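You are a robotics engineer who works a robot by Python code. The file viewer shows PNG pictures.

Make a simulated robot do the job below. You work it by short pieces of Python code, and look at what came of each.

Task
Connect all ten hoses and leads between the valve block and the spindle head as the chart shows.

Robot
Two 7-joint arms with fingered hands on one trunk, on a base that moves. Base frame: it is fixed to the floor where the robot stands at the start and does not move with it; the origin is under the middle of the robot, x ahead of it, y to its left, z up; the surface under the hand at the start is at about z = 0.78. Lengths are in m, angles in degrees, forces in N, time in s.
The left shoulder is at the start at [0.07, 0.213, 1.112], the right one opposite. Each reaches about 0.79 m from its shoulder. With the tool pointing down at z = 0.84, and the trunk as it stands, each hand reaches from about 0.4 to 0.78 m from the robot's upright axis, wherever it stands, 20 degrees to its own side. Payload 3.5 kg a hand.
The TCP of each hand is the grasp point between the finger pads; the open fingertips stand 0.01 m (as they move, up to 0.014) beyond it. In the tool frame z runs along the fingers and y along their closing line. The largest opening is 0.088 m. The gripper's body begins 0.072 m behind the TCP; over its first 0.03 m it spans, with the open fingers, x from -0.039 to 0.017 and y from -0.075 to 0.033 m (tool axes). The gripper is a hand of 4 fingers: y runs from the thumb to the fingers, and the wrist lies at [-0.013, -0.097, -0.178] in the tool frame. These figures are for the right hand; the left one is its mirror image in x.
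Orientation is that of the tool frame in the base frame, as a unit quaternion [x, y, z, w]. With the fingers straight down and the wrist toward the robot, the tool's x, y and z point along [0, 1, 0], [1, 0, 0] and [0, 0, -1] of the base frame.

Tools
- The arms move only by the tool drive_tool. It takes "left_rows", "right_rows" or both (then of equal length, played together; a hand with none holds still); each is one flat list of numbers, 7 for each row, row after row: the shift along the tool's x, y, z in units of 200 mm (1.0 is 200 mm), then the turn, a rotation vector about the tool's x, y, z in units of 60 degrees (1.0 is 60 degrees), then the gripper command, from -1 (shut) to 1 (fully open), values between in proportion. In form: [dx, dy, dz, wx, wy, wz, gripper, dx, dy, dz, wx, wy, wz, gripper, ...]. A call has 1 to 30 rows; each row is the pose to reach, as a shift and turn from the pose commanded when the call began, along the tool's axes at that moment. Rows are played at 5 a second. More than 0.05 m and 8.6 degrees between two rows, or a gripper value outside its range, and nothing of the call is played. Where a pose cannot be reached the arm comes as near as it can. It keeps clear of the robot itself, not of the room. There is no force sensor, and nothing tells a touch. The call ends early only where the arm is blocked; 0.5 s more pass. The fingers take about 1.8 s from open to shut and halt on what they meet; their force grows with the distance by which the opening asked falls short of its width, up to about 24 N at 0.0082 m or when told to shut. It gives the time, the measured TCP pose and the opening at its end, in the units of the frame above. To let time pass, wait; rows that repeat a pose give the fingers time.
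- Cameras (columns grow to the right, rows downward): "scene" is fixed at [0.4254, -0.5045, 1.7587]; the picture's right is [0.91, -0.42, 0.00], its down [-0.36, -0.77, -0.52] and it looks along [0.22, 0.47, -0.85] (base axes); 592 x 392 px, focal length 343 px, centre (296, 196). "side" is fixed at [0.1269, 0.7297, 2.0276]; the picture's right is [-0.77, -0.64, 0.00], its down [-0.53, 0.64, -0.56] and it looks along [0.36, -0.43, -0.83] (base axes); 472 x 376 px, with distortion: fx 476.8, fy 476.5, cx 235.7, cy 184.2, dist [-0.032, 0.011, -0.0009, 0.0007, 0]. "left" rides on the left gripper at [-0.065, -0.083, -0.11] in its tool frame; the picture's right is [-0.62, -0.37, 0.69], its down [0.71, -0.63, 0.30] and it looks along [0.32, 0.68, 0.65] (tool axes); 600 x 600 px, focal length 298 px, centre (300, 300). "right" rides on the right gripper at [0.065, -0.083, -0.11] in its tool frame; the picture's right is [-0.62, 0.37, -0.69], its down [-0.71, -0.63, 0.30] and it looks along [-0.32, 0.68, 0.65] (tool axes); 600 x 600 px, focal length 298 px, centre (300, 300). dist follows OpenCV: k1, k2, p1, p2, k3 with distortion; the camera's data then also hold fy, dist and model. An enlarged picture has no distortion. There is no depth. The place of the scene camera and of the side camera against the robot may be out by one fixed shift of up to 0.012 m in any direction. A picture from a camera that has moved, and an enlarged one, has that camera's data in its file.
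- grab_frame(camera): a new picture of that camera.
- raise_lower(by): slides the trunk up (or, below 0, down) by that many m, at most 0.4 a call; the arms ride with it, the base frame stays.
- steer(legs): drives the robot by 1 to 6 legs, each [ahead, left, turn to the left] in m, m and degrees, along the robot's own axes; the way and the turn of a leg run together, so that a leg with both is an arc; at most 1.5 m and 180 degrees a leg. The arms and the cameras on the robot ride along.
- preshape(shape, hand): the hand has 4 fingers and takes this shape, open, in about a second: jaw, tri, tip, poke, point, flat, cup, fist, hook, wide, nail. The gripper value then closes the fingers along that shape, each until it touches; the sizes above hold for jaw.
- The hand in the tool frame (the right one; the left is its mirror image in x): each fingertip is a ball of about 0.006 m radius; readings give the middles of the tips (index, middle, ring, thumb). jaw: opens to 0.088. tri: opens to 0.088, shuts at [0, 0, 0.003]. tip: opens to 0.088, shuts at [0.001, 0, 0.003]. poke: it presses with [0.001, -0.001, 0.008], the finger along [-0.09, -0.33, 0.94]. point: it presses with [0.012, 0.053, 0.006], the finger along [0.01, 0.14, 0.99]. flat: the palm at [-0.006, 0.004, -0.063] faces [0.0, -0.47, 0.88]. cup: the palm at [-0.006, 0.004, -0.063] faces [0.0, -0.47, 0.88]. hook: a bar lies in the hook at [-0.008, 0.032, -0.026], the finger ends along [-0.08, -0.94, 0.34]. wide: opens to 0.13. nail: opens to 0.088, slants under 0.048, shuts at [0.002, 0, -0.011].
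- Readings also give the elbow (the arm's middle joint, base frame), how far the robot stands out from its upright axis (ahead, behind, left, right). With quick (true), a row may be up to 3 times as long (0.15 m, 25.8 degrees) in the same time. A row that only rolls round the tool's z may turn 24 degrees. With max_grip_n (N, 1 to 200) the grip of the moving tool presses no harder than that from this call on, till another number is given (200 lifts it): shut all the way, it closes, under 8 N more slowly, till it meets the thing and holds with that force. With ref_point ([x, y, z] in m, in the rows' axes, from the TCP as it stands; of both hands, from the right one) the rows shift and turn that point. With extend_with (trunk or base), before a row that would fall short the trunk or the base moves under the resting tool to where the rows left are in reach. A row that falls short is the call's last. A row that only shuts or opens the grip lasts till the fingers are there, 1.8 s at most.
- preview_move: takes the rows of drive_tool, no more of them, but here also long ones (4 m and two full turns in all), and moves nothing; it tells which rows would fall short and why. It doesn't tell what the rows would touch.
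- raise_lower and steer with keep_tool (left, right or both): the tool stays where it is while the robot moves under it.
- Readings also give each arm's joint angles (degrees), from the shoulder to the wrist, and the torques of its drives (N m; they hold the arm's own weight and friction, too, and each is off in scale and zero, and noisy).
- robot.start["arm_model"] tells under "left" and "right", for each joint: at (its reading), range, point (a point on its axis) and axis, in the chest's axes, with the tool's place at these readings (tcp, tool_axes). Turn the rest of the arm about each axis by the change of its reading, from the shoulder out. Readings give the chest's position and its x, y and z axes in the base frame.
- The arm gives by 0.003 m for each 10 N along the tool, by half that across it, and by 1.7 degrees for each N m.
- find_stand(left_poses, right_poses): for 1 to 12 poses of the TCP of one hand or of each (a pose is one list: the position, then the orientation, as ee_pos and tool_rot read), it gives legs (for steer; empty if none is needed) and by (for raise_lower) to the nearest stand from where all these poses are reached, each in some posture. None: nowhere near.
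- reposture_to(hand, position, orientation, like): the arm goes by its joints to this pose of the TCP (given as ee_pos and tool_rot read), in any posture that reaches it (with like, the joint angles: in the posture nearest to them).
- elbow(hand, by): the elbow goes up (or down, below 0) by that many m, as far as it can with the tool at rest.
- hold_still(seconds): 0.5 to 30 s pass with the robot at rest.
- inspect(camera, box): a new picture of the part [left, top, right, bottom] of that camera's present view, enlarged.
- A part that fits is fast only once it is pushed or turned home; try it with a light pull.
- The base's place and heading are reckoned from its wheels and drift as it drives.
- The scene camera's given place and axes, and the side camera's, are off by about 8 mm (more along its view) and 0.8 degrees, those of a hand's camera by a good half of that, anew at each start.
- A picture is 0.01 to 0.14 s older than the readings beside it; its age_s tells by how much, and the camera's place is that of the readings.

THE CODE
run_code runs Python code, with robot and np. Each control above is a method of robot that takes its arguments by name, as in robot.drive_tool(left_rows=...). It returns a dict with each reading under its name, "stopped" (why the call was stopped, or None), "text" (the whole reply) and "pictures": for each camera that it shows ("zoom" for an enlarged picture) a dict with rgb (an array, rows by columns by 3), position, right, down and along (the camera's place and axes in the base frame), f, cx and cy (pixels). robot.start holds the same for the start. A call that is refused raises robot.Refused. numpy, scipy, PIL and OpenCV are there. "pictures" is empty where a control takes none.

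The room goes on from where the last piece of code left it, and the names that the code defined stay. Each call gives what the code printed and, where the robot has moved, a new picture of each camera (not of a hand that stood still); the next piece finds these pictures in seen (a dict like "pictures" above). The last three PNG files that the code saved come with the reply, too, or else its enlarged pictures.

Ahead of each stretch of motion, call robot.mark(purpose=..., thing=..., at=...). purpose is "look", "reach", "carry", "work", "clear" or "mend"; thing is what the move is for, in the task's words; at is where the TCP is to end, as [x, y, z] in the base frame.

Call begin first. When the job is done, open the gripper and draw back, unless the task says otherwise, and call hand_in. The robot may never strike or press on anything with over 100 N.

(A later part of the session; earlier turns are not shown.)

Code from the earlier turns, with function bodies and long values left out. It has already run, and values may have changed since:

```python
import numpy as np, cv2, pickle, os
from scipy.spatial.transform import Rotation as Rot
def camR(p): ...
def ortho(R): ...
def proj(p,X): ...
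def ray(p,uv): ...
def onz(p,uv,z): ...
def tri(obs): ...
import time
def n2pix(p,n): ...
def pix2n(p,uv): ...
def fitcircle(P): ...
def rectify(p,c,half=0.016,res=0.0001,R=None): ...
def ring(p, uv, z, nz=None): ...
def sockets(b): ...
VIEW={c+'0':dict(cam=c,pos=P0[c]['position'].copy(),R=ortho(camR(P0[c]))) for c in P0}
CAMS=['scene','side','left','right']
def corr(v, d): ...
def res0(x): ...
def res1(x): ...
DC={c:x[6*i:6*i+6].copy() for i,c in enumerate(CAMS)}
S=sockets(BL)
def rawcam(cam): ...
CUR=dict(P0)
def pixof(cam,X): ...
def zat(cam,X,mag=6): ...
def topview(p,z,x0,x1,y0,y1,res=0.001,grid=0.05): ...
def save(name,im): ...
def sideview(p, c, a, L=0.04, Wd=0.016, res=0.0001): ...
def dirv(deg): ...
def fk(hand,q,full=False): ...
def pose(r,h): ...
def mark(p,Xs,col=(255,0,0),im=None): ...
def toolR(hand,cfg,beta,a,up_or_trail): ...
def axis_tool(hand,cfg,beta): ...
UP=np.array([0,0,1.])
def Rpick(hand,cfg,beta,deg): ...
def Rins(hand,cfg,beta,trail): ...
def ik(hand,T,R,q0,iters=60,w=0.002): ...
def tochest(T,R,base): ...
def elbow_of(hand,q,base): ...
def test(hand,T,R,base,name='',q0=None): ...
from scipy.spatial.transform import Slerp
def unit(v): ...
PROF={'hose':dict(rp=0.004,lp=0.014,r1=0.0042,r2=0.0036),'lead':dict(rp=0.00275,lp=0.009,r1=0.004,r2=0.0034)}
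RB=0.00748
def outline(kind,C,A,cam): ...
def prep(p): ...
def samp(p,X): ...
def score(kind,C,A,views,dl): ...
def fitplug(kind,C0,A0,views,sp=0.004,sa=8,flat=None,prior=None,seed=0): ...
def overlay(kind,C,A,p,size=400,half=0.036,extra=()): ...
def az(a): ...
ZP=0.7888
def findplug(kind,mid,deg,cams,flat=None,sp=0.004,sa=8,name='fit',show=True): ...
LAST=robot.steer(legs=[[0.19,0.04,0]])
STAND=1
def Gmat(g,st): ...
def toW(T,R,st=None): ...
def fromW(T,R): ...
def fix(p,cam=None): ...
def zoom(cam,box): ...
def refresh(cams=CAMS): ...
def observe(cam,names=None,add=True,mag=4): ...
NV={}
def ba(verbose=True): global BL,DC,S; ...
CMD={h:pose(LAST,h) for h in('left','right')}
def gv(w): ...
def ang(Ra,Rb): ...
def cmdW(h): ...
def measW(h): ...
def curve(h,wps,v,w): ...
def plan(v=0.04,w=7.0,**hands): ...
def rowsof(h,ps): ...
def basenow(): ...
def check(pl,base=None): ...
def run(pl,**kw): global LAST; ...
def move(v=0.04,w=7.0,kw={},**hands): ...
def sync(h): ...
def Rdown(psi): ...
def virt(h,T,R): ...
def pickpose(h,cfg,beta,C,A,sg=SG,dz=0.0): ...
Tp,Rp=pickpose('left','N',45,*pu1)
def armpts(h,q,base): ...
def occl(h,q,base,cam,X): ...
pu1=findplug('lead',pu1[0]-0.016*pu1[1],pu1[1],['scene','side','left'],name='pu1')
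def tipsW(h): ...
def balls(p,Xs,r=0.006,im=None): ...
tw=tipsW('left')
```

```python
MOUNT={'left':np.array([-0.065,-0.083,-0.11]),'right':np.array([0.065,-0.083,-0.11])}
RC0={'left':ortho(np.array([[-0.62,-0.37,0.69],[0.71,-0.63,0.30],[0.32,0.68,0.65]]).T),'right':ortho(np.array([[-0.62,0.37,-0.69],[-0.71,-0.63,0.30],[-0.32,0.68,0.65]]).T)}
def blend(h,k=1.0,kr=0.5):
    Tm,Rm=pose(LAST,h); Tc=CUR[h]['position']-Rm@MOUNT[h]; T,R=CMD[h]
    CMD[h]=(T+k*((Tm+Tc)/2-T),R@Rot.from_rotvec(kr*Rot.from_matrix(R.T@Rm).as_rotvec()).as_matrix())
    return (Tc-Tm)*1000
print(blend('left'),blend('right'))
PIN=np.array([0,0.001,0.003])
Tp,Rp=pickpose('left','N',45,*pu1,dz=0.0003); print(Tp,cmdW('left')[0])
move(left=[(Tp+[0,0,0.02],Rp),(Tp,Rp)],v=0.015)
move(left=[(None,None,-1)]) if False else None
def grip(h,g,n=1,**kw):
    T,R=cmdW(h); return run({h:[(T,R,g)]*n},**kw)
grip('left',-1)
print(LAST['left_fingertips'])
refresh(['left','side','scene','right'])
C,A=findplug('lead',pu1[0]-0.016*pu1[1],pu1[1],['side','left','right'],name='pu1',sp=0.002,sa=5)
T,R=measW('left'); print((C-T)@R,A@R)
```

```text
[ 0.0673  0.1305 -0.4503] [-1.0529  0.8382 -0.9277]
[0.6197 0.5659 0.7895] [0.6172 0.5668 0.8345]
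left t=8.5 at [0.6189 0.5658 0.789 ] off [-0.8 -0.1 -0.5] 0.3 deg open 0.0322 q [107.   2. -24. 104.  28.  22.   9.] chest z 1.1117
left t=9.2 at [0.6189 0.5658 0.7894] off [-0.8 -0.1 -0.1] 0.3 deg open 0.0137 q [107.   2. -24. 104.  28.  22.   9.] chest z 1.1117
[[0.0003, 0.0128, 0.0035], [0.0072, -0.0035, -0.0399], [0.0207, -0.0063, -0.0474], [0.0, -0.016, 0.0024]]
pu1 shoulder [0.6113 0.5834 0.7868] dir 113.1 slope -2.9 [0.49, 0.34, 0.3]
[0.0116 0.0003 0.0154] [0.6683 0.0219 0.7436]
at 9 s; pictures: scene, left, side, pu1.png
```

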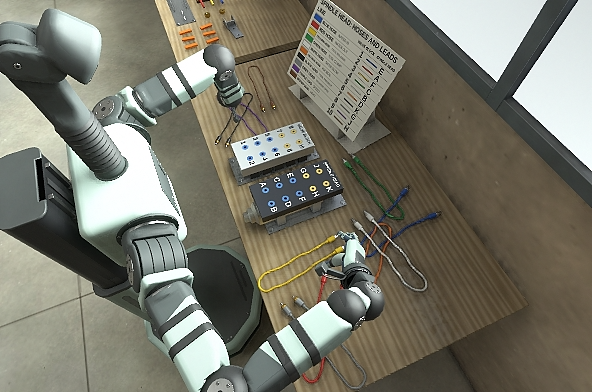

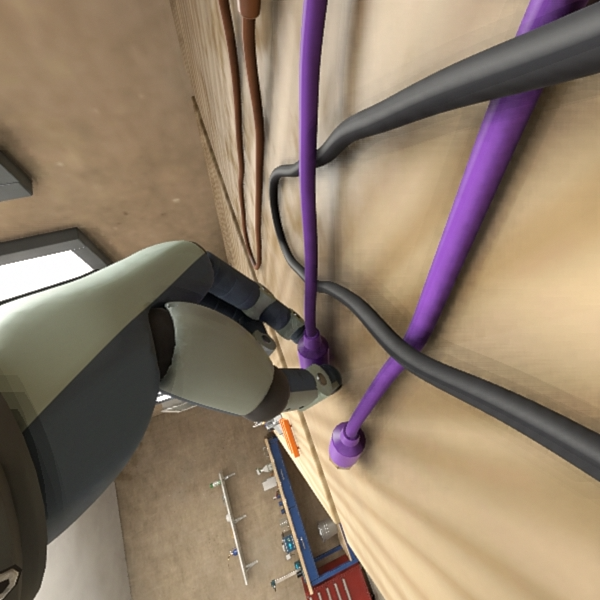

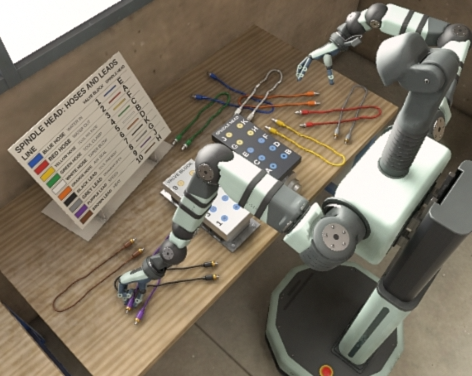

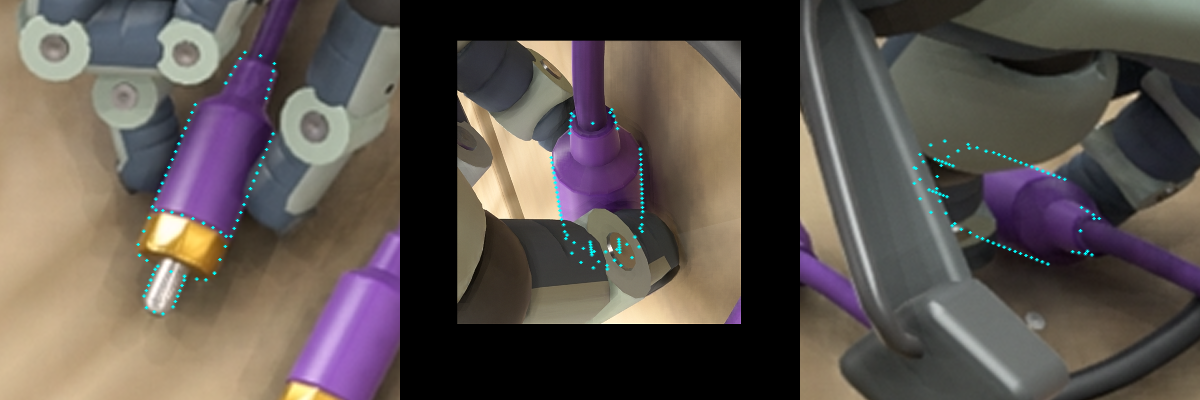

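```python
HC=(C-T)@R; HA=A@R
def inspose(h,k,trail,gap,hc=None,ha=None):
    """tool pose that puts the held plug's shoulder `gap` above socket k, plug axis straight down"""
    hc=HC if hc is None else hc; ha=HA if ha is None else ha
    u=unit(np.array([0,0,-1.])-(-ha[2])*ha); Mt=np.stack([ha,u,np.cross(ha,u)],1); d=dirv(trail); Mw=np.stack([-UP,d,np.cross(-UP,d)],1)
    R=Mw@Mt.T; return S[k]+gap*UP-R@hc,R
def slerp(Ra,Rb,t): return Slerp([0,1],Rot.from_matrix([Ra,Rb]))(t).as_matrix()
Ti,Ri=inspose('left','9',125,0.035); print(Ti,ang(Ri,Rins('left','N',45,125)))
robot.mark(purpose='carry',thing='purple lead plug to valve block 9',at=[float(x) for x in inspose('left','9',125,0)[0]])
pl=plan(left=[(Tp+[0,-0.005,0.04],Rp),([0.69,0.44,0.95],slerp(Rp,Ri,0.55))],v=0.035); check(pl); run(pl)
refresh(['right'])
T,R=measW('left'); C,A=findplug('lead',T+R@(HC-0.016*HA),R@HA,['side','left','right','scene'],name='pu1',sp=0.002,sa=8); print((C-T)@R,A@R)
```

```text
[0.7422 0.2279 0.9138] 3.5723749245769896
left 10 rows; worst margin (18, 7) err 0.0000 end q [152.  14. -21. 115.   3.   4.   6.]
every row is in reach
left fingertips at the last pose, as now bent (base frame): [[0.699, 0.447, 0.946], [0.682, 0.447, 0.989], [0.672, 0.458, 0.995], [0.678, 0.434, 0.946]]
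left t=12.0 at [0.6909 0.4398 0.9493] off [ 0.9 -0.2 -0.7] 0.2 deg open 0.0104 q [152.  12. -22. 115.   1.   4.   7.] chest z 1.1117
pu1 shoulder [0.6827 0.451  0.9356] dir 117.6 slope -43.7 [0.27, 0.0, 0.45, 0.47]
[ 0.0146 -0.0015  0.0129] [0.7569 0.0302 0.6528]
at 15 s; pictures: scene, left, side, pu1.png
```

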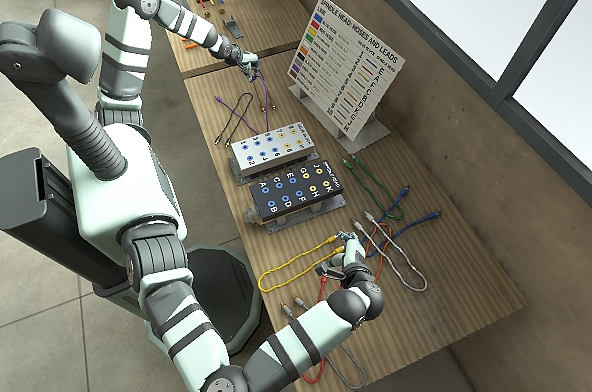

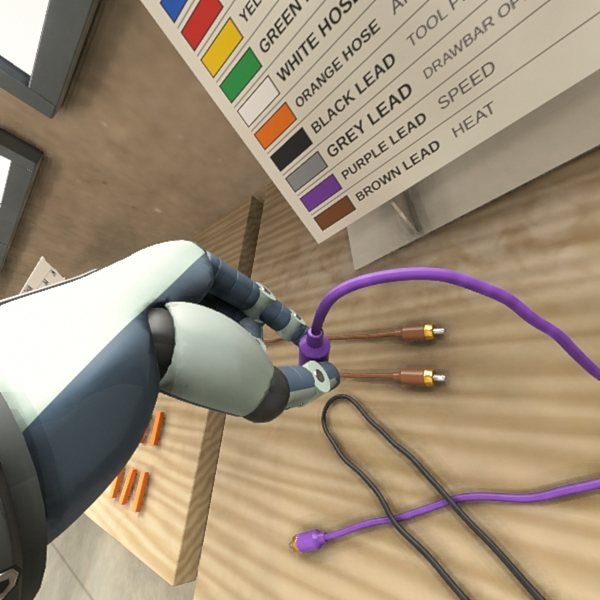

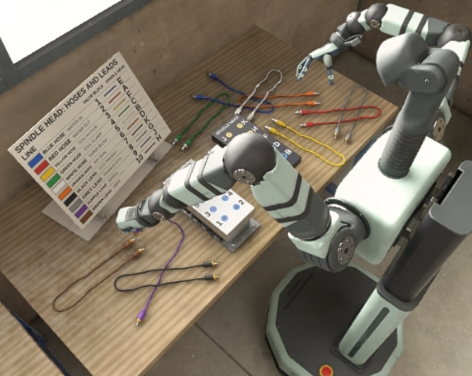

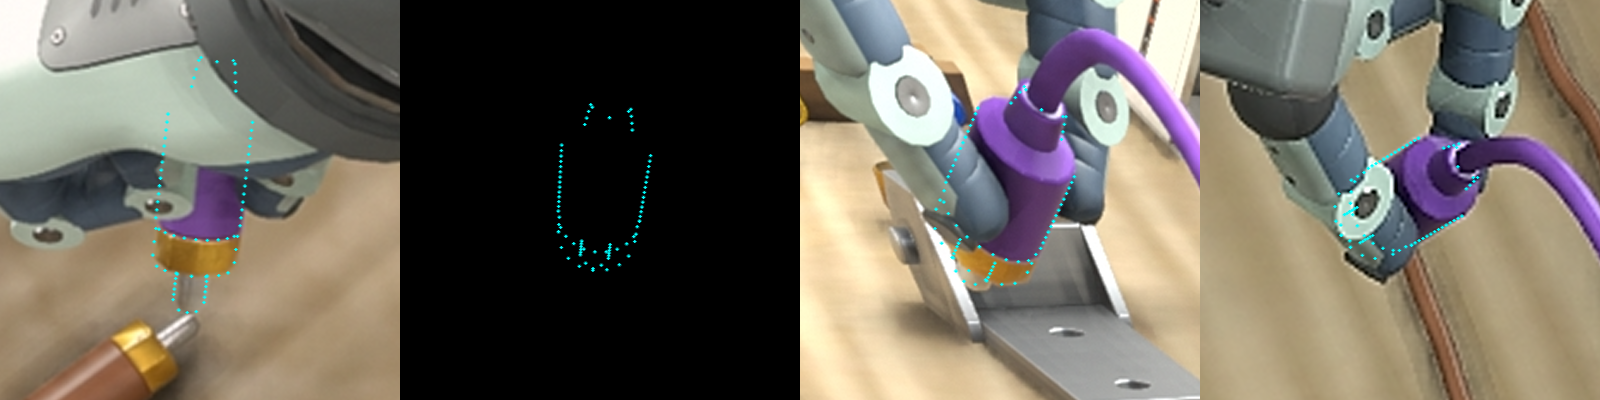

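```python
print(LAST['left_fingertips'], list(LAST['pictures'].keys()))
LAST2=refresh(); print({k:LAST2[k] for k in LAST2 if k in('time_s','left_opening','left_fingertips')}, list(LAST2.keys()))
C,A=findplug('lead',C-0.016*A,A,['side','left','right','scene'],name='pu1',sp=0.002,sa=8); print((C-T)@R,A@R)
p=fix(zat('left',C-0.018*A,5)); save('bl',balls(p,tipsW('left')))
p=fix(zat('right',C-0.018*A,6)); save('br',balls(p,tipsW('left')))
```

```text
[[-0.0008, 0.0085, 0.0027], [0.0076, -0.0024, -0.049], [0.0213, -0.0045, -0.0555], [0.0002, -0.0125, 0.0023]] []
{} ['stopped', 'text', 'taken', 'pictures']
pu1 shoulder [0.6827 0.4508 0.9358] dir 117.7 slope -42.8 [0.28, 0.41, 0.45, 0.47]
[ 0.0144 -0.0017  0.0127] [0.7672 0.0306 0.6407]
at 17 s; pictures: pu1.png, bl.png, br.png
```

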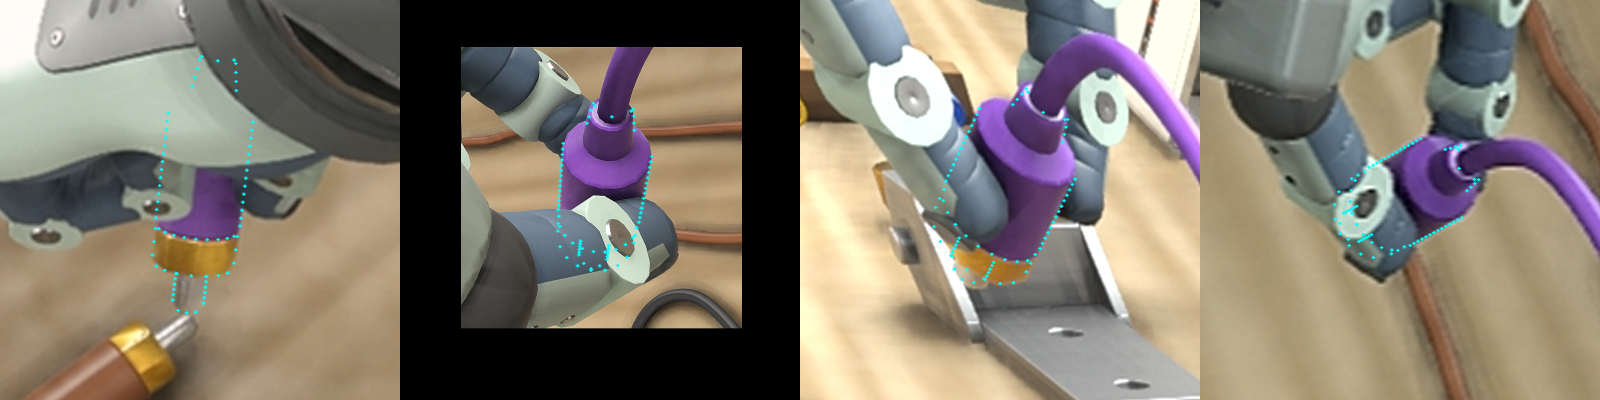

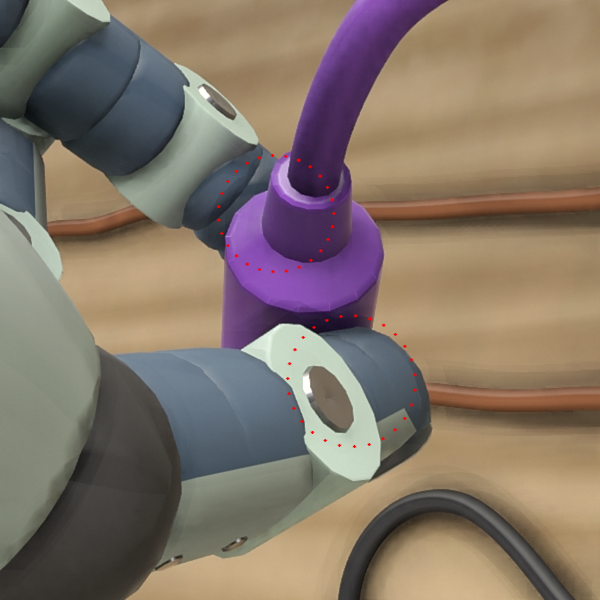

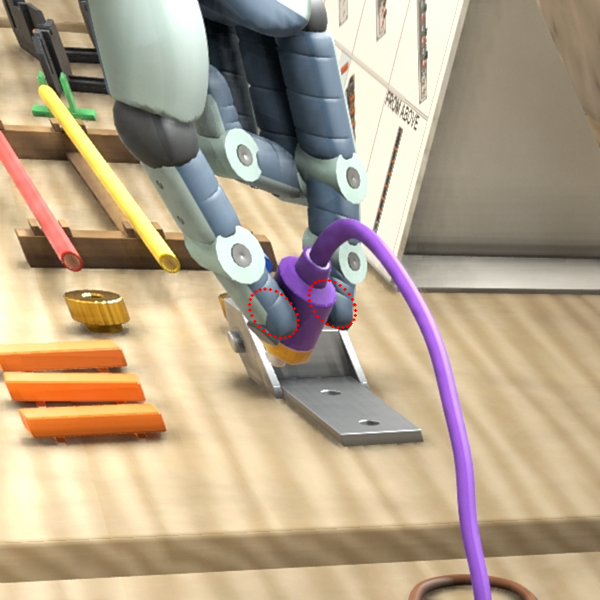

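```python
HC=(C-T)@R; HA=A@R
def held(h,kind,cams=None,sp=0.002,sa=8,name='held',k=None,ref=True):
    global HC,HA
    cams=cams or CAMS
    if ref: refresh(cams)
    T,R=cmdW(h); C0=T+R@HC; A0=R@HA; mid=C0-0.012*A0; vs=[]
    for c in cams:
        uv,d=pixof(c,mid); H,W=CUR[c]['rgb'].shape[:2]
        if d>0.05 and 0<uv[0]<W and 0<uv[1]<H: vs.append((fix(zat(c,mid,4 if c==h else 6)),1))
    C,A,sc=fitplug(kind,C0,A0,vs,sp,sa)
    HC=(C-T)@R; HA=A@R; tip=C+PROF[kind]['lp']*A
    print('held',HC,HA,'beta %.1f'%np.degrees(np.arctan2(abs(HA[0]),HA[2])),[(p['cam'],s) for (p,w),s in zip(vs,sc)])
    if k: print('  tip - socket',np.round((tip-S[k])*1000,1),'shoulder - socket',np.round((C-S[k])*1000,1),'tilt',np.round(np.degrees(A[:2]),1))
    save(name,np.hstack([overlay(kind,C,A,p,extra=[S[k]] if k else []) for p,w in vs]))
    return C,A,vs
Ti,Ri=inspose('left','9',125,0.03)
pl=plan(left=[(Ti+[0.0,0.05,0.035],slerp(cmdW('left')[1],Ri,0.9)),(Ti,Ri)],v=0.035); check(pl); run(pl)
print(LAST['left_fingertips']); refresh(); print(blend('left',0.7))
C,A,vs=held('left','lead',k='9',ref=False)
```

```text
left 9 rows; worst margin (19, 0) err 0.0000 end q [133.  27.   5. 121. -11.  40.  25.]
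every row is in reach
left fingertips at the last pose, as now bent (base frame): [[0.753, 0.232, 0.908], [0.719, 0.263, 0.935], [0.709, 0.273, 0.928], [0.735, 0.221, 0.908]]
left t=19.5 at [0.7451 0.2274 0.9085] off [ 0.5 -0.9 -0.2] 0.4 deg open 0.0099 q [134.  23.   2. 122. -15.  40.  27.] chest z 1.1117
[[-0.0008, 0.0085, 0.0027], [0.0076, -0.0024, -0.049], [0.0213, -0.0041, -0.0547], [-0.0011, -0.0129, 0.0021]]
[-0.1644 -0.2314  1.3302]
held [ 0.0121 -0.003   0.0141] [ 0.7189 -0.0216  0.6948] beta 46.0 [('scene', 0.44), ('side', 0.22), ('left', 0.36), ('right', 0.47)]
  tip - socket [ 0.8 -4.4 22.2] shoulder - socket [ 0.8 -3.6 31.2] tilt [ 0.1 -5.3]
at 19 s; pictures: scene, left, side, held.png
```

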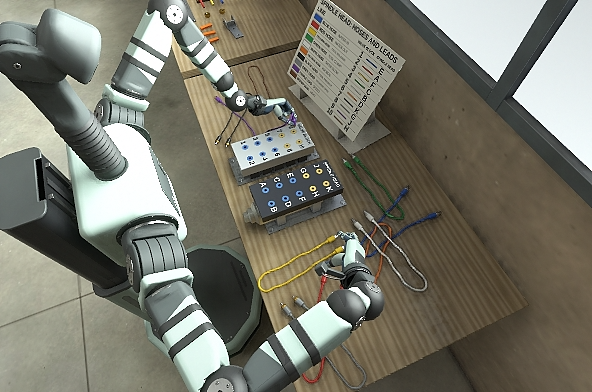

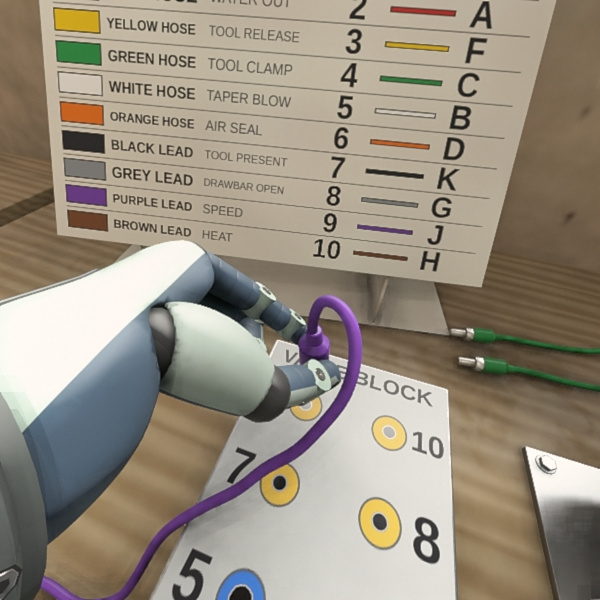

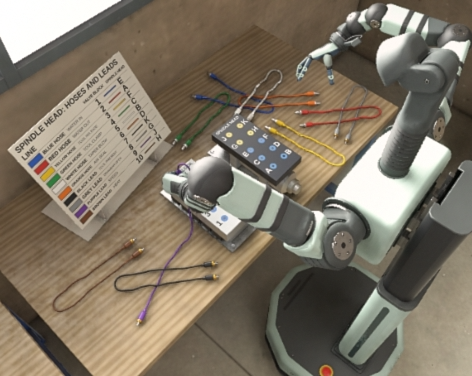

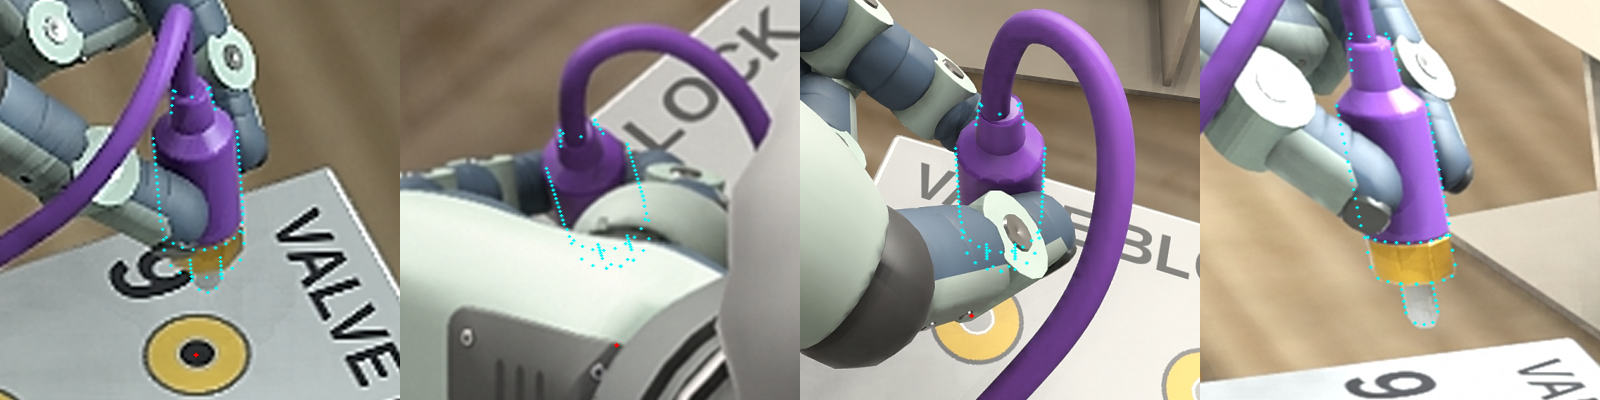

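```python
def fix(p,cam=None):
    cam=cam or p['cam']; q=dict(p); d=DC[cam]
    if cam in('left','right'):
        for v in NV:
            if VIEW[v]['cam']==cam and np.linalg.norm(VIEW[v]['pos']-p['position'])<1e-6: d=DC[cam]+NV[v]
    pos,R=corr(dict(pos=p['position'],R=ortho(camR(p))),d)
    if cam in('left','right'): pos,R=toW(pos,R,p.get('stand',STAND))
    q['position']=pos;q['right'],q['down'],q['along']=R.T; q['cam']=cam; return q
print(CUR['right']['position'],[VIEW[v]['pos'] for v in VIEW if v.startswith('right')])
observe('left'); observe('right',names=['1','2','A','B','J','K','10']); ba()
C,A,vs=held('left','lead',k='9',ref=False)
print([p['position'] for p,w in vs],CUR['left']['position'])
save('side',overlay('lead',C,A,vs[1][0],700,0.03))
```

```text
[ 0.5562 -0.3168  1.1149] [array([ 0.4426, -0.1343,  1.2784]), array([ 0.6353, -0.0955,  1.2781]), array([ 0.5564, -0.3166,  1.1149])]
left 7(-0.4,-1.2) 8(-0.3,-1.4) 10(-0.3,-1.4)
right 1(0.1,0.2) 2(0.2,0.1) A(0.1,0.1) B(0.1,0.0) J(0.2,0.1) K(0.1,0.0) 10(0.2,0.2)
rms 0.10 blocks [ 0.6549  0.2055  0.86   -0.048   0.6448 -0.0044  0.896  -0.0479] sd [0.0014 0.001  0.001  0.0025]
left [0.569  1.4442 2.8682] [ 0.076  -0.2175 -0.5376] sd [0.8627 0.9199 1.3884]
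right [ 1.7784 -2.3217  4.0385] [-0.7961 -0.0234  0.1852] sd [1.3517 1.046  1.1394]
odo [-0.5662 -0.6444 -0.0802] last view [-0.0613 -0.0083 -0.1055  0.0023 -0.0046 -0.0053]
held [0.0039 0.0031 0.0082] [0.6052 0.2815 0.7447] beta 39.1 [('scene', 0.38), ('side', 0.38), ('left', 0.45), ('right', 0.3)]
  tip - socket [ 8.5 -0.2 32.2] shoulder - socket [ 5.7 -0.2 40.7] tilt [17.9 -0.1]
[array([ 0.4197, -0.511 ,  1.7607]), array([0.1214, 0.7305, 2.0261]), array([0.6573, 0.2153, 1.0296]), array([ 0.5593, -0.3156,  1.114 ])] [0.6561 0.2168 1.0327]
at 19 s; pictures: held.png, side.png
```

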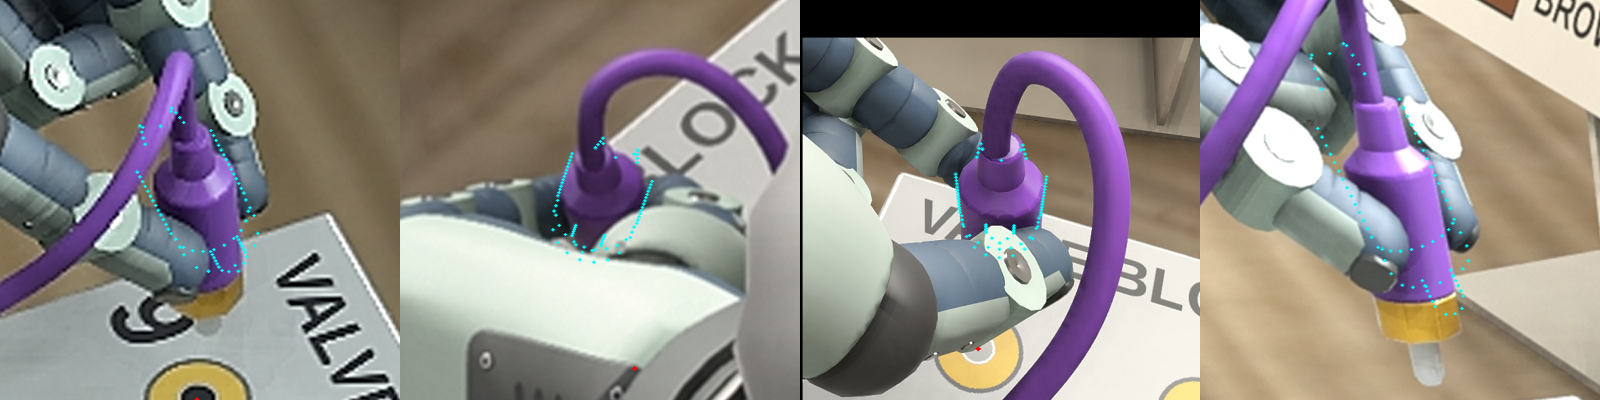

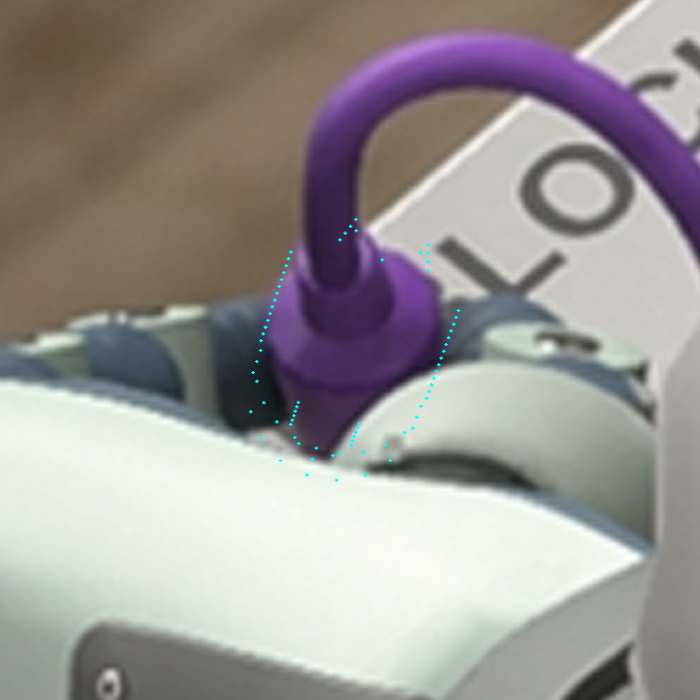

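```python
HUE={'purple':-48,'blue':-75,'red':33,'yellow':88,'green':148,'orange':54,'brown':45}
KIND={c:'lead' for c in('purple','brown','black','grey')}; KIND.update({c:'hose' for c in('blue','red','yellow','green','white','orange')})
def outline(kind,C,A,cam,full=False):
    pr=PROF[kind]; v=cam-(C-0.015*A); d=np.linalg.norm(v,axis=1,keepdims=True); v=v/d
    ca=(v*A).sum(1,keepdims=True); n=v-ca*A; sa=np.linalg.norm(n,axis=1,keepdims=True); n=n/sa; w=np.cross(A,n)
    c0,s0=float(np.median(ca)),float(np.median(sa)); P=[];N=[];W=[];B=[]
    def side(a,b,r0,r1,k,wt,col,vis=None):
        for t in np.linspace(0,1,k):
            s=a+(b-a)*t; r=r0+(r1-r0)*t; e=r/(d*sa)
            if vis and not vis(s,r): continue
            for sg in(1,-1): P.append(C+s*A+r*(sg*w*np.sqrt(1-np.minimum(e*e,.5))+n*e)); N.append(sg*w); W.append(wt); B.append(col)
    side(-0.0275,-0.008,RB,RB,14,max(s0,0.45),1); side(-0.006,-0.001,0.00725,0.00725,3,0.7*s0,0)
    side(0.002,pr['lp']-0.002,pr['rp'],pr['rp'],6,s0,0,lambda s,r:c0>=0 or s*s0>np.sqrt(RB**2-r*r)*-c0)
    side(-0.038,-0.033,pr['r2'],pr['r1'],4,0.8*s0,1 if abs(c0)<0.6 else 0,lambda s,r:c0<=0 or (-0.028-s)*s0>np.sqrt(RB**2-r*r)*c0)
    def arc(s,r,k,wt,flip,col,out,lim=1.1):
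        for t in np.linspace(-lim,lim,k):
            rad=np.cos(t)*n*flip+np.sin(t)*w; tan=-np.sin(t)*n*flip+np.cos(t)*w
            m=np.cross(tan,v); m/=np.linalg.norm(m,axis=1,keepdims=True); m*=np.sign((m*A).sum(1,keepdims=True))*out
            P.append(C+s*A+r*rad); N.append(m); W.append(wt); B.append(col)
    sg=-1. if c0>0 else 1.
    arc(-0.0068,RB,9,1.3,1,1,1)
    if c0>=0 or pr['lp']*s0>0.006*-c0: arc(pr['lp']-0.0004,pr['rp']-0.001,3,1.5,sg,0,1)
    if c0<0.5: arc(-0.039,pr['r2'],3,0.6,1,0,-1)
    arc(0,0.0071,7,0.6,sg,0,1)
    if c0<0.2: arc(-0.028,RB,7,0.5,1,0,-1)
    if abs(c0)>0.72: arc(-0.028,RB,9,1.0,-1 if c0<0 else 1,1,-1,1.35)
    o=np.stack(P,1),np.stack(N,1),np.array(W)
    return o+(np.array(B),) if full else o
def member(L,col):
    h=np.degrees(np.arctan2(L[...,2],L[...,1])); ch=np.hypot(L[...,1],L[...,2]); dh=(h-HUE[col]+180)%360-180
    c0={'yellow':45,'orange':40,'brown':10,'red':28,'blue':22}.get(col,14)
    return np.exp(-(dh/{'brown':18,'orange':18,'yellow':16}.get(col,28))**4)/(1+np.exp(-(ch-c0)/(0.15*c0)))
def score(col,C,A,views,dl):
    tot=0
    for p,wt in views:
        P,N,W,B=outline(KIND[col],C,A,p['position'],True)
        de=max(dl,0.9*np.linalg.norm(C[0]-p['position'])/p['f']); Lo=samp(p,P+de*N); Li=samp(p,P-de*N)
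        g=np.linalg.norm(Lo-Li,axis=-1); s=g/(g+18)
        if col in HUE: s=np.where(B>0,s*(0.15+1.1*member(Li,col)*(1-0.7*member(Lo,col))),0.8*s)
        tot=tot+wt*(s*W).sum(1)/70
    return tot
def fitplug(col,C0,A0,views,sp=0.004,sa=8,flat=None,prior=None,starts=3):
    views=[(prep(p),w) for p,w in views]
    A0=unit(A0); e1=unit(np.cross(UP if abs(A0[2])<0.9 else [1,0,0],A0)); e2=np.cross(A0,e1)
    def mk(x):
        A=A0+x[:,3:4]*e1+x[:,4:5]*e2; M=C0-0.016*A0+x[:,:3]
        if flat is not None: A[:,2]=0; M[:,2]=flat
        A/=np.linalg.norm(A,axis=1,keepdims=True); return M+0.016*A,A
    sig=np.array([sp]*3+[np.radians(sa)]*2)
    def f(xs,dl):
        C,A=mk(xs); sc=score(col,C,A,views,dl)-0.004*((xs/sig)**2).sum(1)
        return sc-prior(C,A) if prior else sc
    res=[]
    for seed in range(starts):
        rng=np.random.default_rng(seed); mu=np.zeros(5); cov=np.diag(sig*(1,0.6,0.3)[seed%3])**2; d0=min(0.0012,sp*0.4)*(1,0.7,0.45)[seed%3]
        for it in range(22):
            n=2000 if it<2 else 500
            xs=rng.multivariate_normal(mu,cov,n); xs[0]=mu; sc=f(xs,max(0.0002,d0*0.87**it))
            el=xs[np.argsort(-sc)[:n//20]]; dm=el-mu; mu=el.mean(0); cov=0.35*cov+0.65*(0.5*dm.T@dm/len(el)+0.5*np.cov(el.T))+np.diag([2e-5]*3+[1e-3]*2)**2
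        res.append((float(f(mu[None],0.00025)[0]),mu))
    res.sort(key=lambda r:-r[0]); C,A=mk(res[0][1][None])
    return C[0],A[0],[round(float(score(col,C,A,[(p,1)],0.0003)[0]),2) for p,w in views]
def findplug(col,mid,deg,cams,flat=None,sp=0.004,sa=8,name='fit',show=True):
    mid=np.r_[mid[:2],ZP] if len(mid)==2 else np.array(mid); a=dirv(deg) if np.isscalar(deg) else unit(deg); vs=[]
    for c in cams:
        uv,d=pixof(c,mid); H,W=CUR[c]['rgb'].shape[:2]
        if d>0.05 and 0<uv[0]<W and 0<uv[1]<H: vs.append((fix(zat(c,mid,min(6,d*26))),1))
    C,A,sc=fitplug(col,mid+0.016*a,a,vs,sp,sa,flat)
    print(name,'shoulder',C,'dir %.1f'%az(A),'slope %.1f'%np.degrees(np.arcsin(A[2])),[(p['cam'],s) for (p,w),s in zip(vs,sc)])
    if show: save(name,np.hstack([overlay(KIND[col],C,A,p,320) for p,w in vs]))
    return C,A
def held(h,col,cams=None,sp=0.002,sa=7,name='held',k=None,ref=True,vs=None):
    global HC,HA
    cams=cams or CAMS; kind=KIND[col]
    if ref: refresh()
    T,R=cmdW(h); C0=T+R@HC; A0=R@HA; mid=C0-0.012*A0
    if vs is None:
        vs=[]
        for c in cams:
            uv,d=pixof(c,mid); H,W=CUR[c]['rgb'].shape[:2]
            if d>0.05 and 0<uv[0]<W and 0<uv[1]<H: vs.append((fix(zat(c,mid,min(6,d*26))),1))
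    pc=T+R@np.array(LAST[h+'_fingertips'])[[0,3]].mean(0)
    def prior(C,A):
        e=pc-C; e=e-(e*A).sum(1,keepdims=True)*A; et=e@R
        return 0.01*((et[:,1]/0.0015)**2+(et[:,0]**2+et[:,2]**2)/0.0025**2)
    C,A,sc=fitplug(col,C0,A0,vs,sp,sa,prior=prior)
    HC=(C-T)@R; HA=A@R; tip=C+PROF[kind]['lp']*A; e=pc-C
    print('held',HC,HA,'beta %.1f'%np.degrees(np.arctan2(abs(HA[0]),HA[2])),'pinch at s=%.1f'%(e@A*1000),'off',np.round((e-(e@A)*A)@R*1000,1),[(p['cam'],s) for (p,w),s in zip(vs,sc)])
    if k: print('  tip - socket',np.round((tip-S[k])*1000,1),'shoulder - socket',np.round((C-S[k])*1000,1),'tilt',np.round(np.degrees(A[:2]),1))
    save(name,np.hstack([overlay(kind,C,A,p,extra=[S[k]] if k else []) for p,w in vs]))
    return C,A,vs
HC=np.array([0.0121,-0.003,0.0141]);HA=unit([0.7189,-0.0216,0.6948]); t=time.time()
C,A,vs=held('left','purple',k='9',ref=False); print(time.time()-t)
```

```text
held [ 0.0122 -0.0015  0.0141] [ 0.7191 -0.0123  0.6948] beta 46.0 pinch at s=-17.6 off [-0.5 -1.   0.5] [('scene', 0.33), ('side', 0.16), ('left', 0.27), ('right', 0.47)]
  tip - socket [ 1.3 -3.2 21.7] shoulder - socket [ 1.2 -2.4 30.7] tilt [ 0.5 -4.9]
12.017477750778198
at 19 s; pictures: held.png
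```

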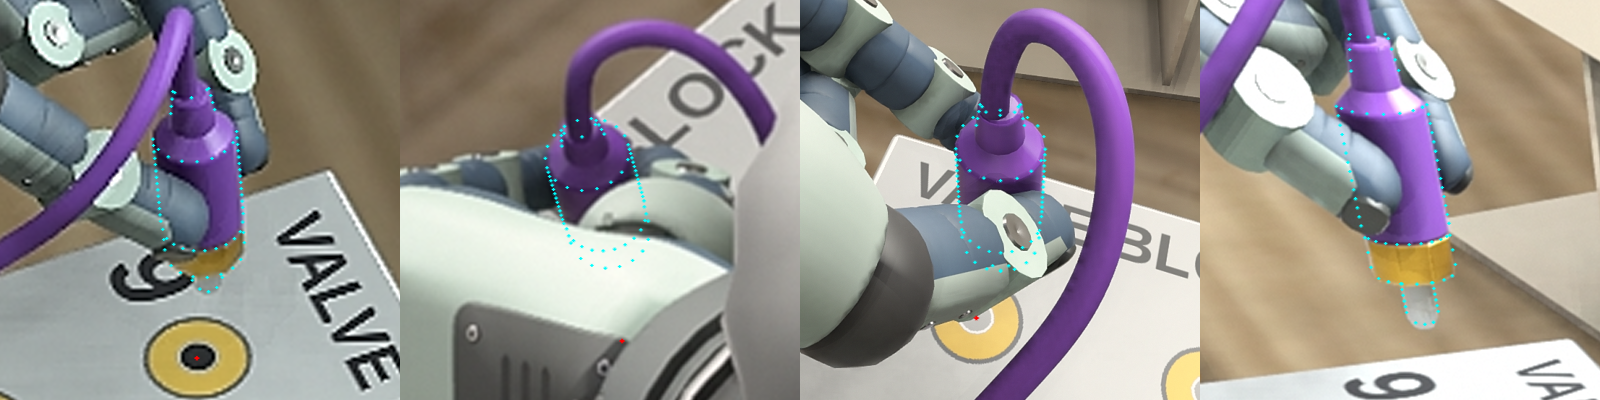

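```python
Ti,Ri=inspose('left','9',125,0.012)
move(left=[(Ti,Ri)],v=0.012,w=3)
C,A,vs=held('left','purple',k='9',sp=0.001,sa=4)
```

```text
left t=20.4 at [0.7442 0.2291 0.8899] off [ 0.1  0.8 -0.7] 0.3 deg open 0.0098 q [132.  21.   2. 121. -13.  41.  24.] chest z 1.1117
held [ 0.0133 -0.0009  0.0136] [0.7513 0.0277 0.6594] beta 48.7 pinch at s=-17.5 off [-0.5 -0.5  0.6] [('scene', 0.28), ('side', 0.12), ('left', 0.25), ('right', 0.45)]
  tip - socket [-0.1  1.8  2.6] shoulder - socket [-0.1  1.3 11.6] tilt [0.3 3.6]
at 20 s; pictures: scene, left, side, held.png
```

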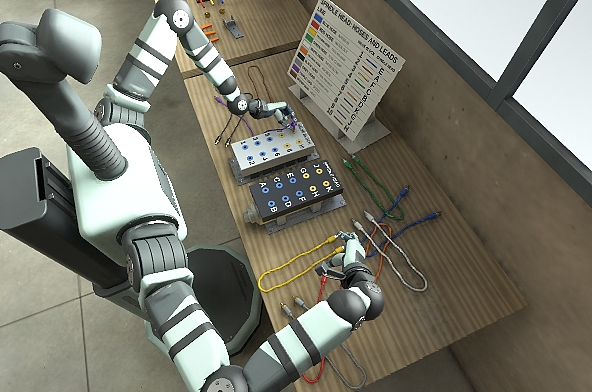

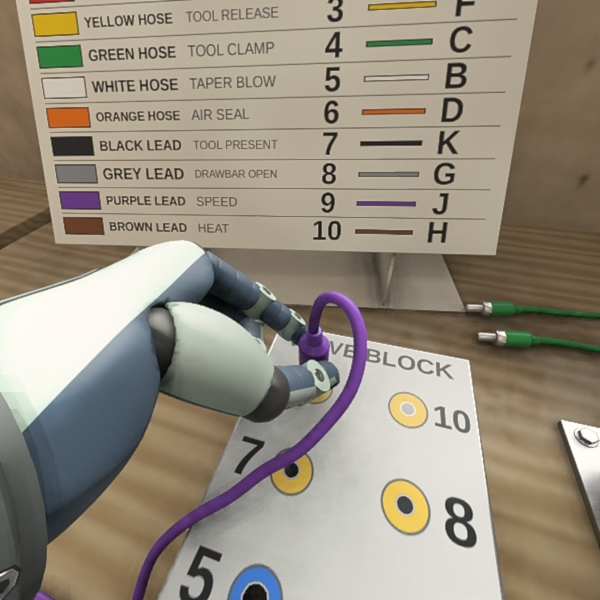

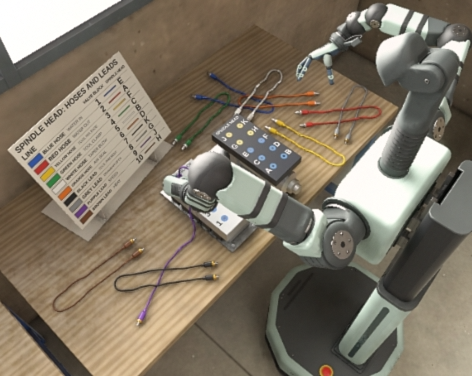

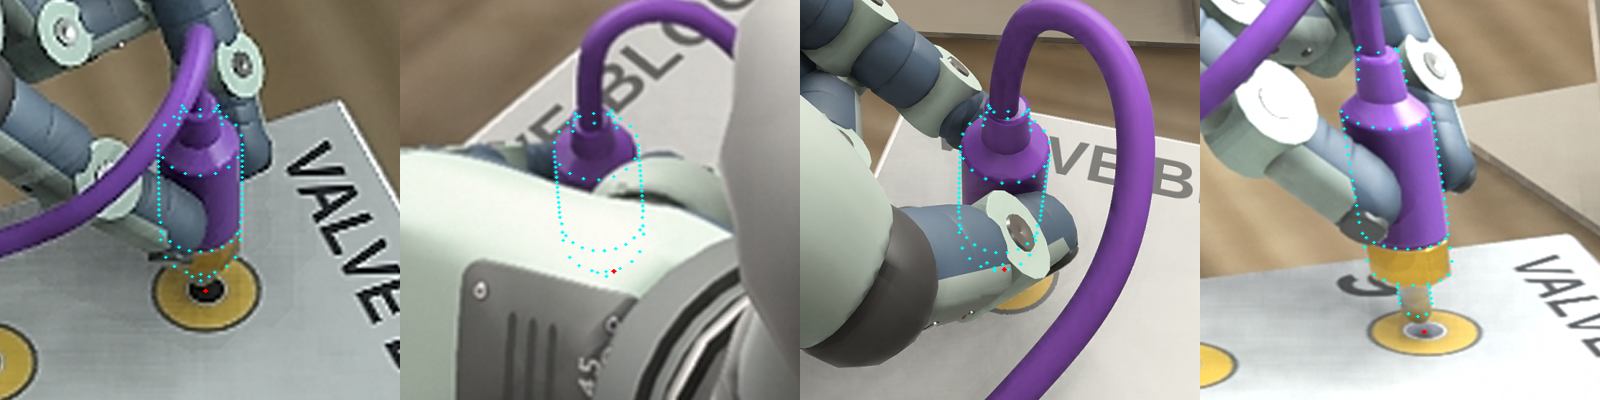

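```python
observe('left',names=['7','8','10','5']); ba()
C,A,vs=held('left','purple',k='9',sp=0.001,sa=4,ref=False)
save('big',np.hstack([overlay('lead',C,A,vs[i][0],640,0.026,extra=[S['9']]) for i in(2,3)]))
save('big2',np.hstack([overlay('lead',C,A,vs[i][0],640,0.026,extra=[S['9']]) for i in(0,1)]))
```

```text
left 8(0.6,-0.8) 10(0.7,-0.8)
rms 0.10 blocks [ 0.6552  0.2056  0.8602 -0.048   0.6451 -0.0042  0.8962 -0.0479] sd [0.0014 0.0009 0.0009 0.0025]
left [0.2152 1.3073 2.9311] [ 0.0785 -0.2113 -0.5356] sd [0.7872 0.8749 1.3657]
right [ 1.9782 -2.6157  4.0223] [-0.797  -0.0218  0.1863] sd [1.3223 0.9985 1.1385]
odo [-0.5814 -0.5751 -0.0817] last view [-0.341   0.2096  0.0228 -0.0129 -0.0187  0.0227]
held [ 0.0132 -0.0007  0.0138] [0.7362 0.005  0.6767] beta 47.4 pinch at s=-17.6 off [-0.6 -1.1  0.7] [('scene', 0.29), ('side', 0.16), ('left', 0.24), ('right', 0.47)]
  tip - socket [-0.1  1.4  2.3] shoulder - socket [-0.1  1.1 11.2] tilt [0.  1.7]
at 20 s; pictures: held.png, big.png, big2.png
```

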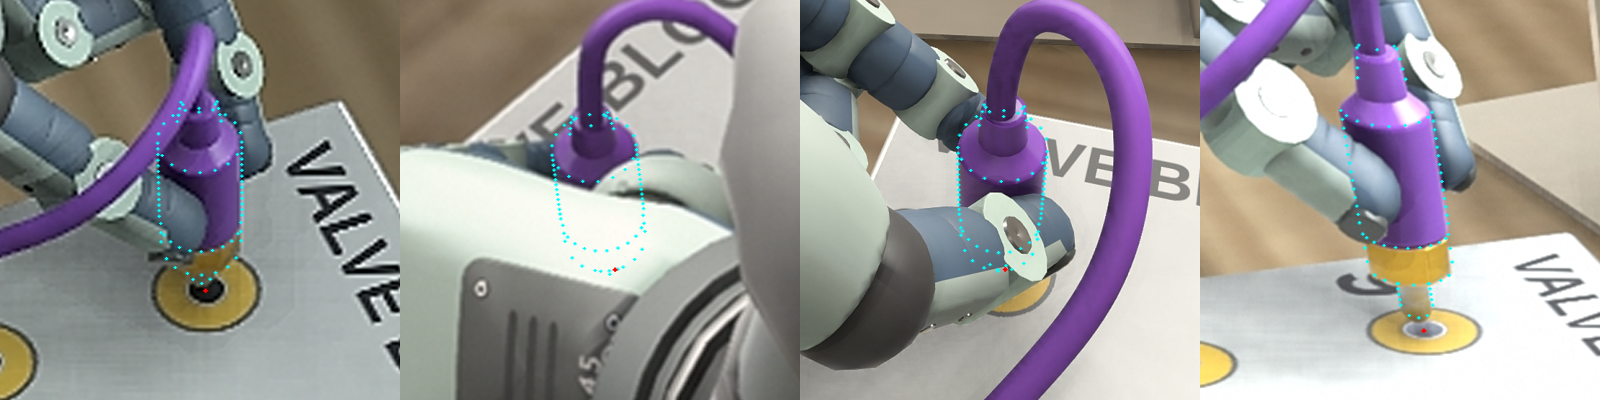

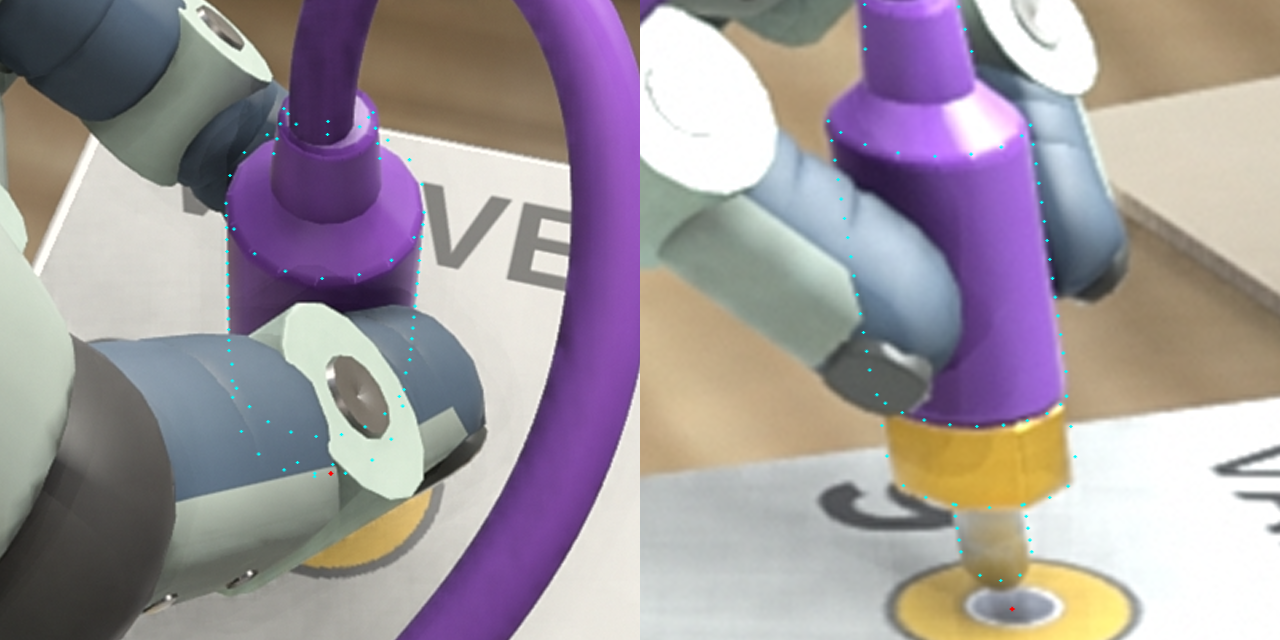

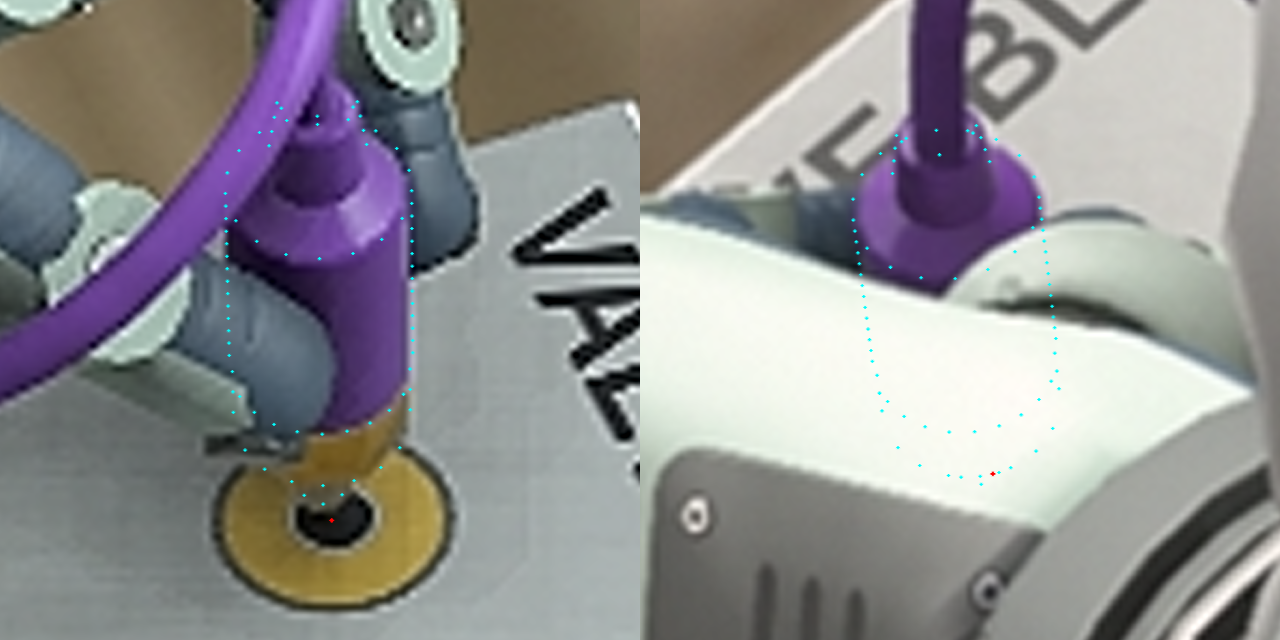

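```python
robot.mark(purpose='work',thing='push purple lead plug into valve block 9',at=[float(x) for x in cmdW('left')[0]+[0,0,-0.013]])
T,R=cmdW('left'); T1=T+[0.0003,-0.0009,0]
print(LAST['left_joint torques'])
run({'left':[(T1+[0,0,-d],R,-1) for d in(0.001,0.003,0.006,0.009,0.0115,0.0125)]})
print(LAST['left_joint torques'],LAST['left_fingertips'])
HC0,HA0=HC.copy(),HA.copy()
C,A,vs=held('left','purple',k='9',sp=0.002,sa=4)
save('big',np.hstack([overlay('lead',C,A,vs[i][0],640,0.026,extra=[S['9']]) for i in(0,3)]))
```

```text
[12.49, -1.21, 1.61, -0.71, -0.64, 0.54, 0.02]
left t=21.9 at [0.746  0.2278 0.8829] off [1.6 0.4 4.8] 0.4 deg open 0.0086 q [129.  21.   2. 119. -15.  42.  24.] chest z 1.1123
[8.52, -0.95, -0.04, 0.87, 0.45, -0.53, -0.24] [[-0.0008, 0.0085, 0.0027], [0.0076, -0.0024, -0.049], [0.0213, -0.0041, -0.0547], [-0.0017, -0.012, 0.0016]]
held [0.01   0.003  0.0127] [ 0.7774 -0.0296  0.6283] beta 51.1 pinch at s=-15.3 off [ 0.6 -5.2 -1. ] [('scene', 0.11), ('side', 0.06), ('left', 0.29), ('right', 0.43)]
  tip - socket [ 3.4  1.6 -7.1] shoulder - socket [3.9 1.1 1.8] tilt [-3.7  3.6]
at 22 s; pictures: scene, left, side, held.png, big.png
```

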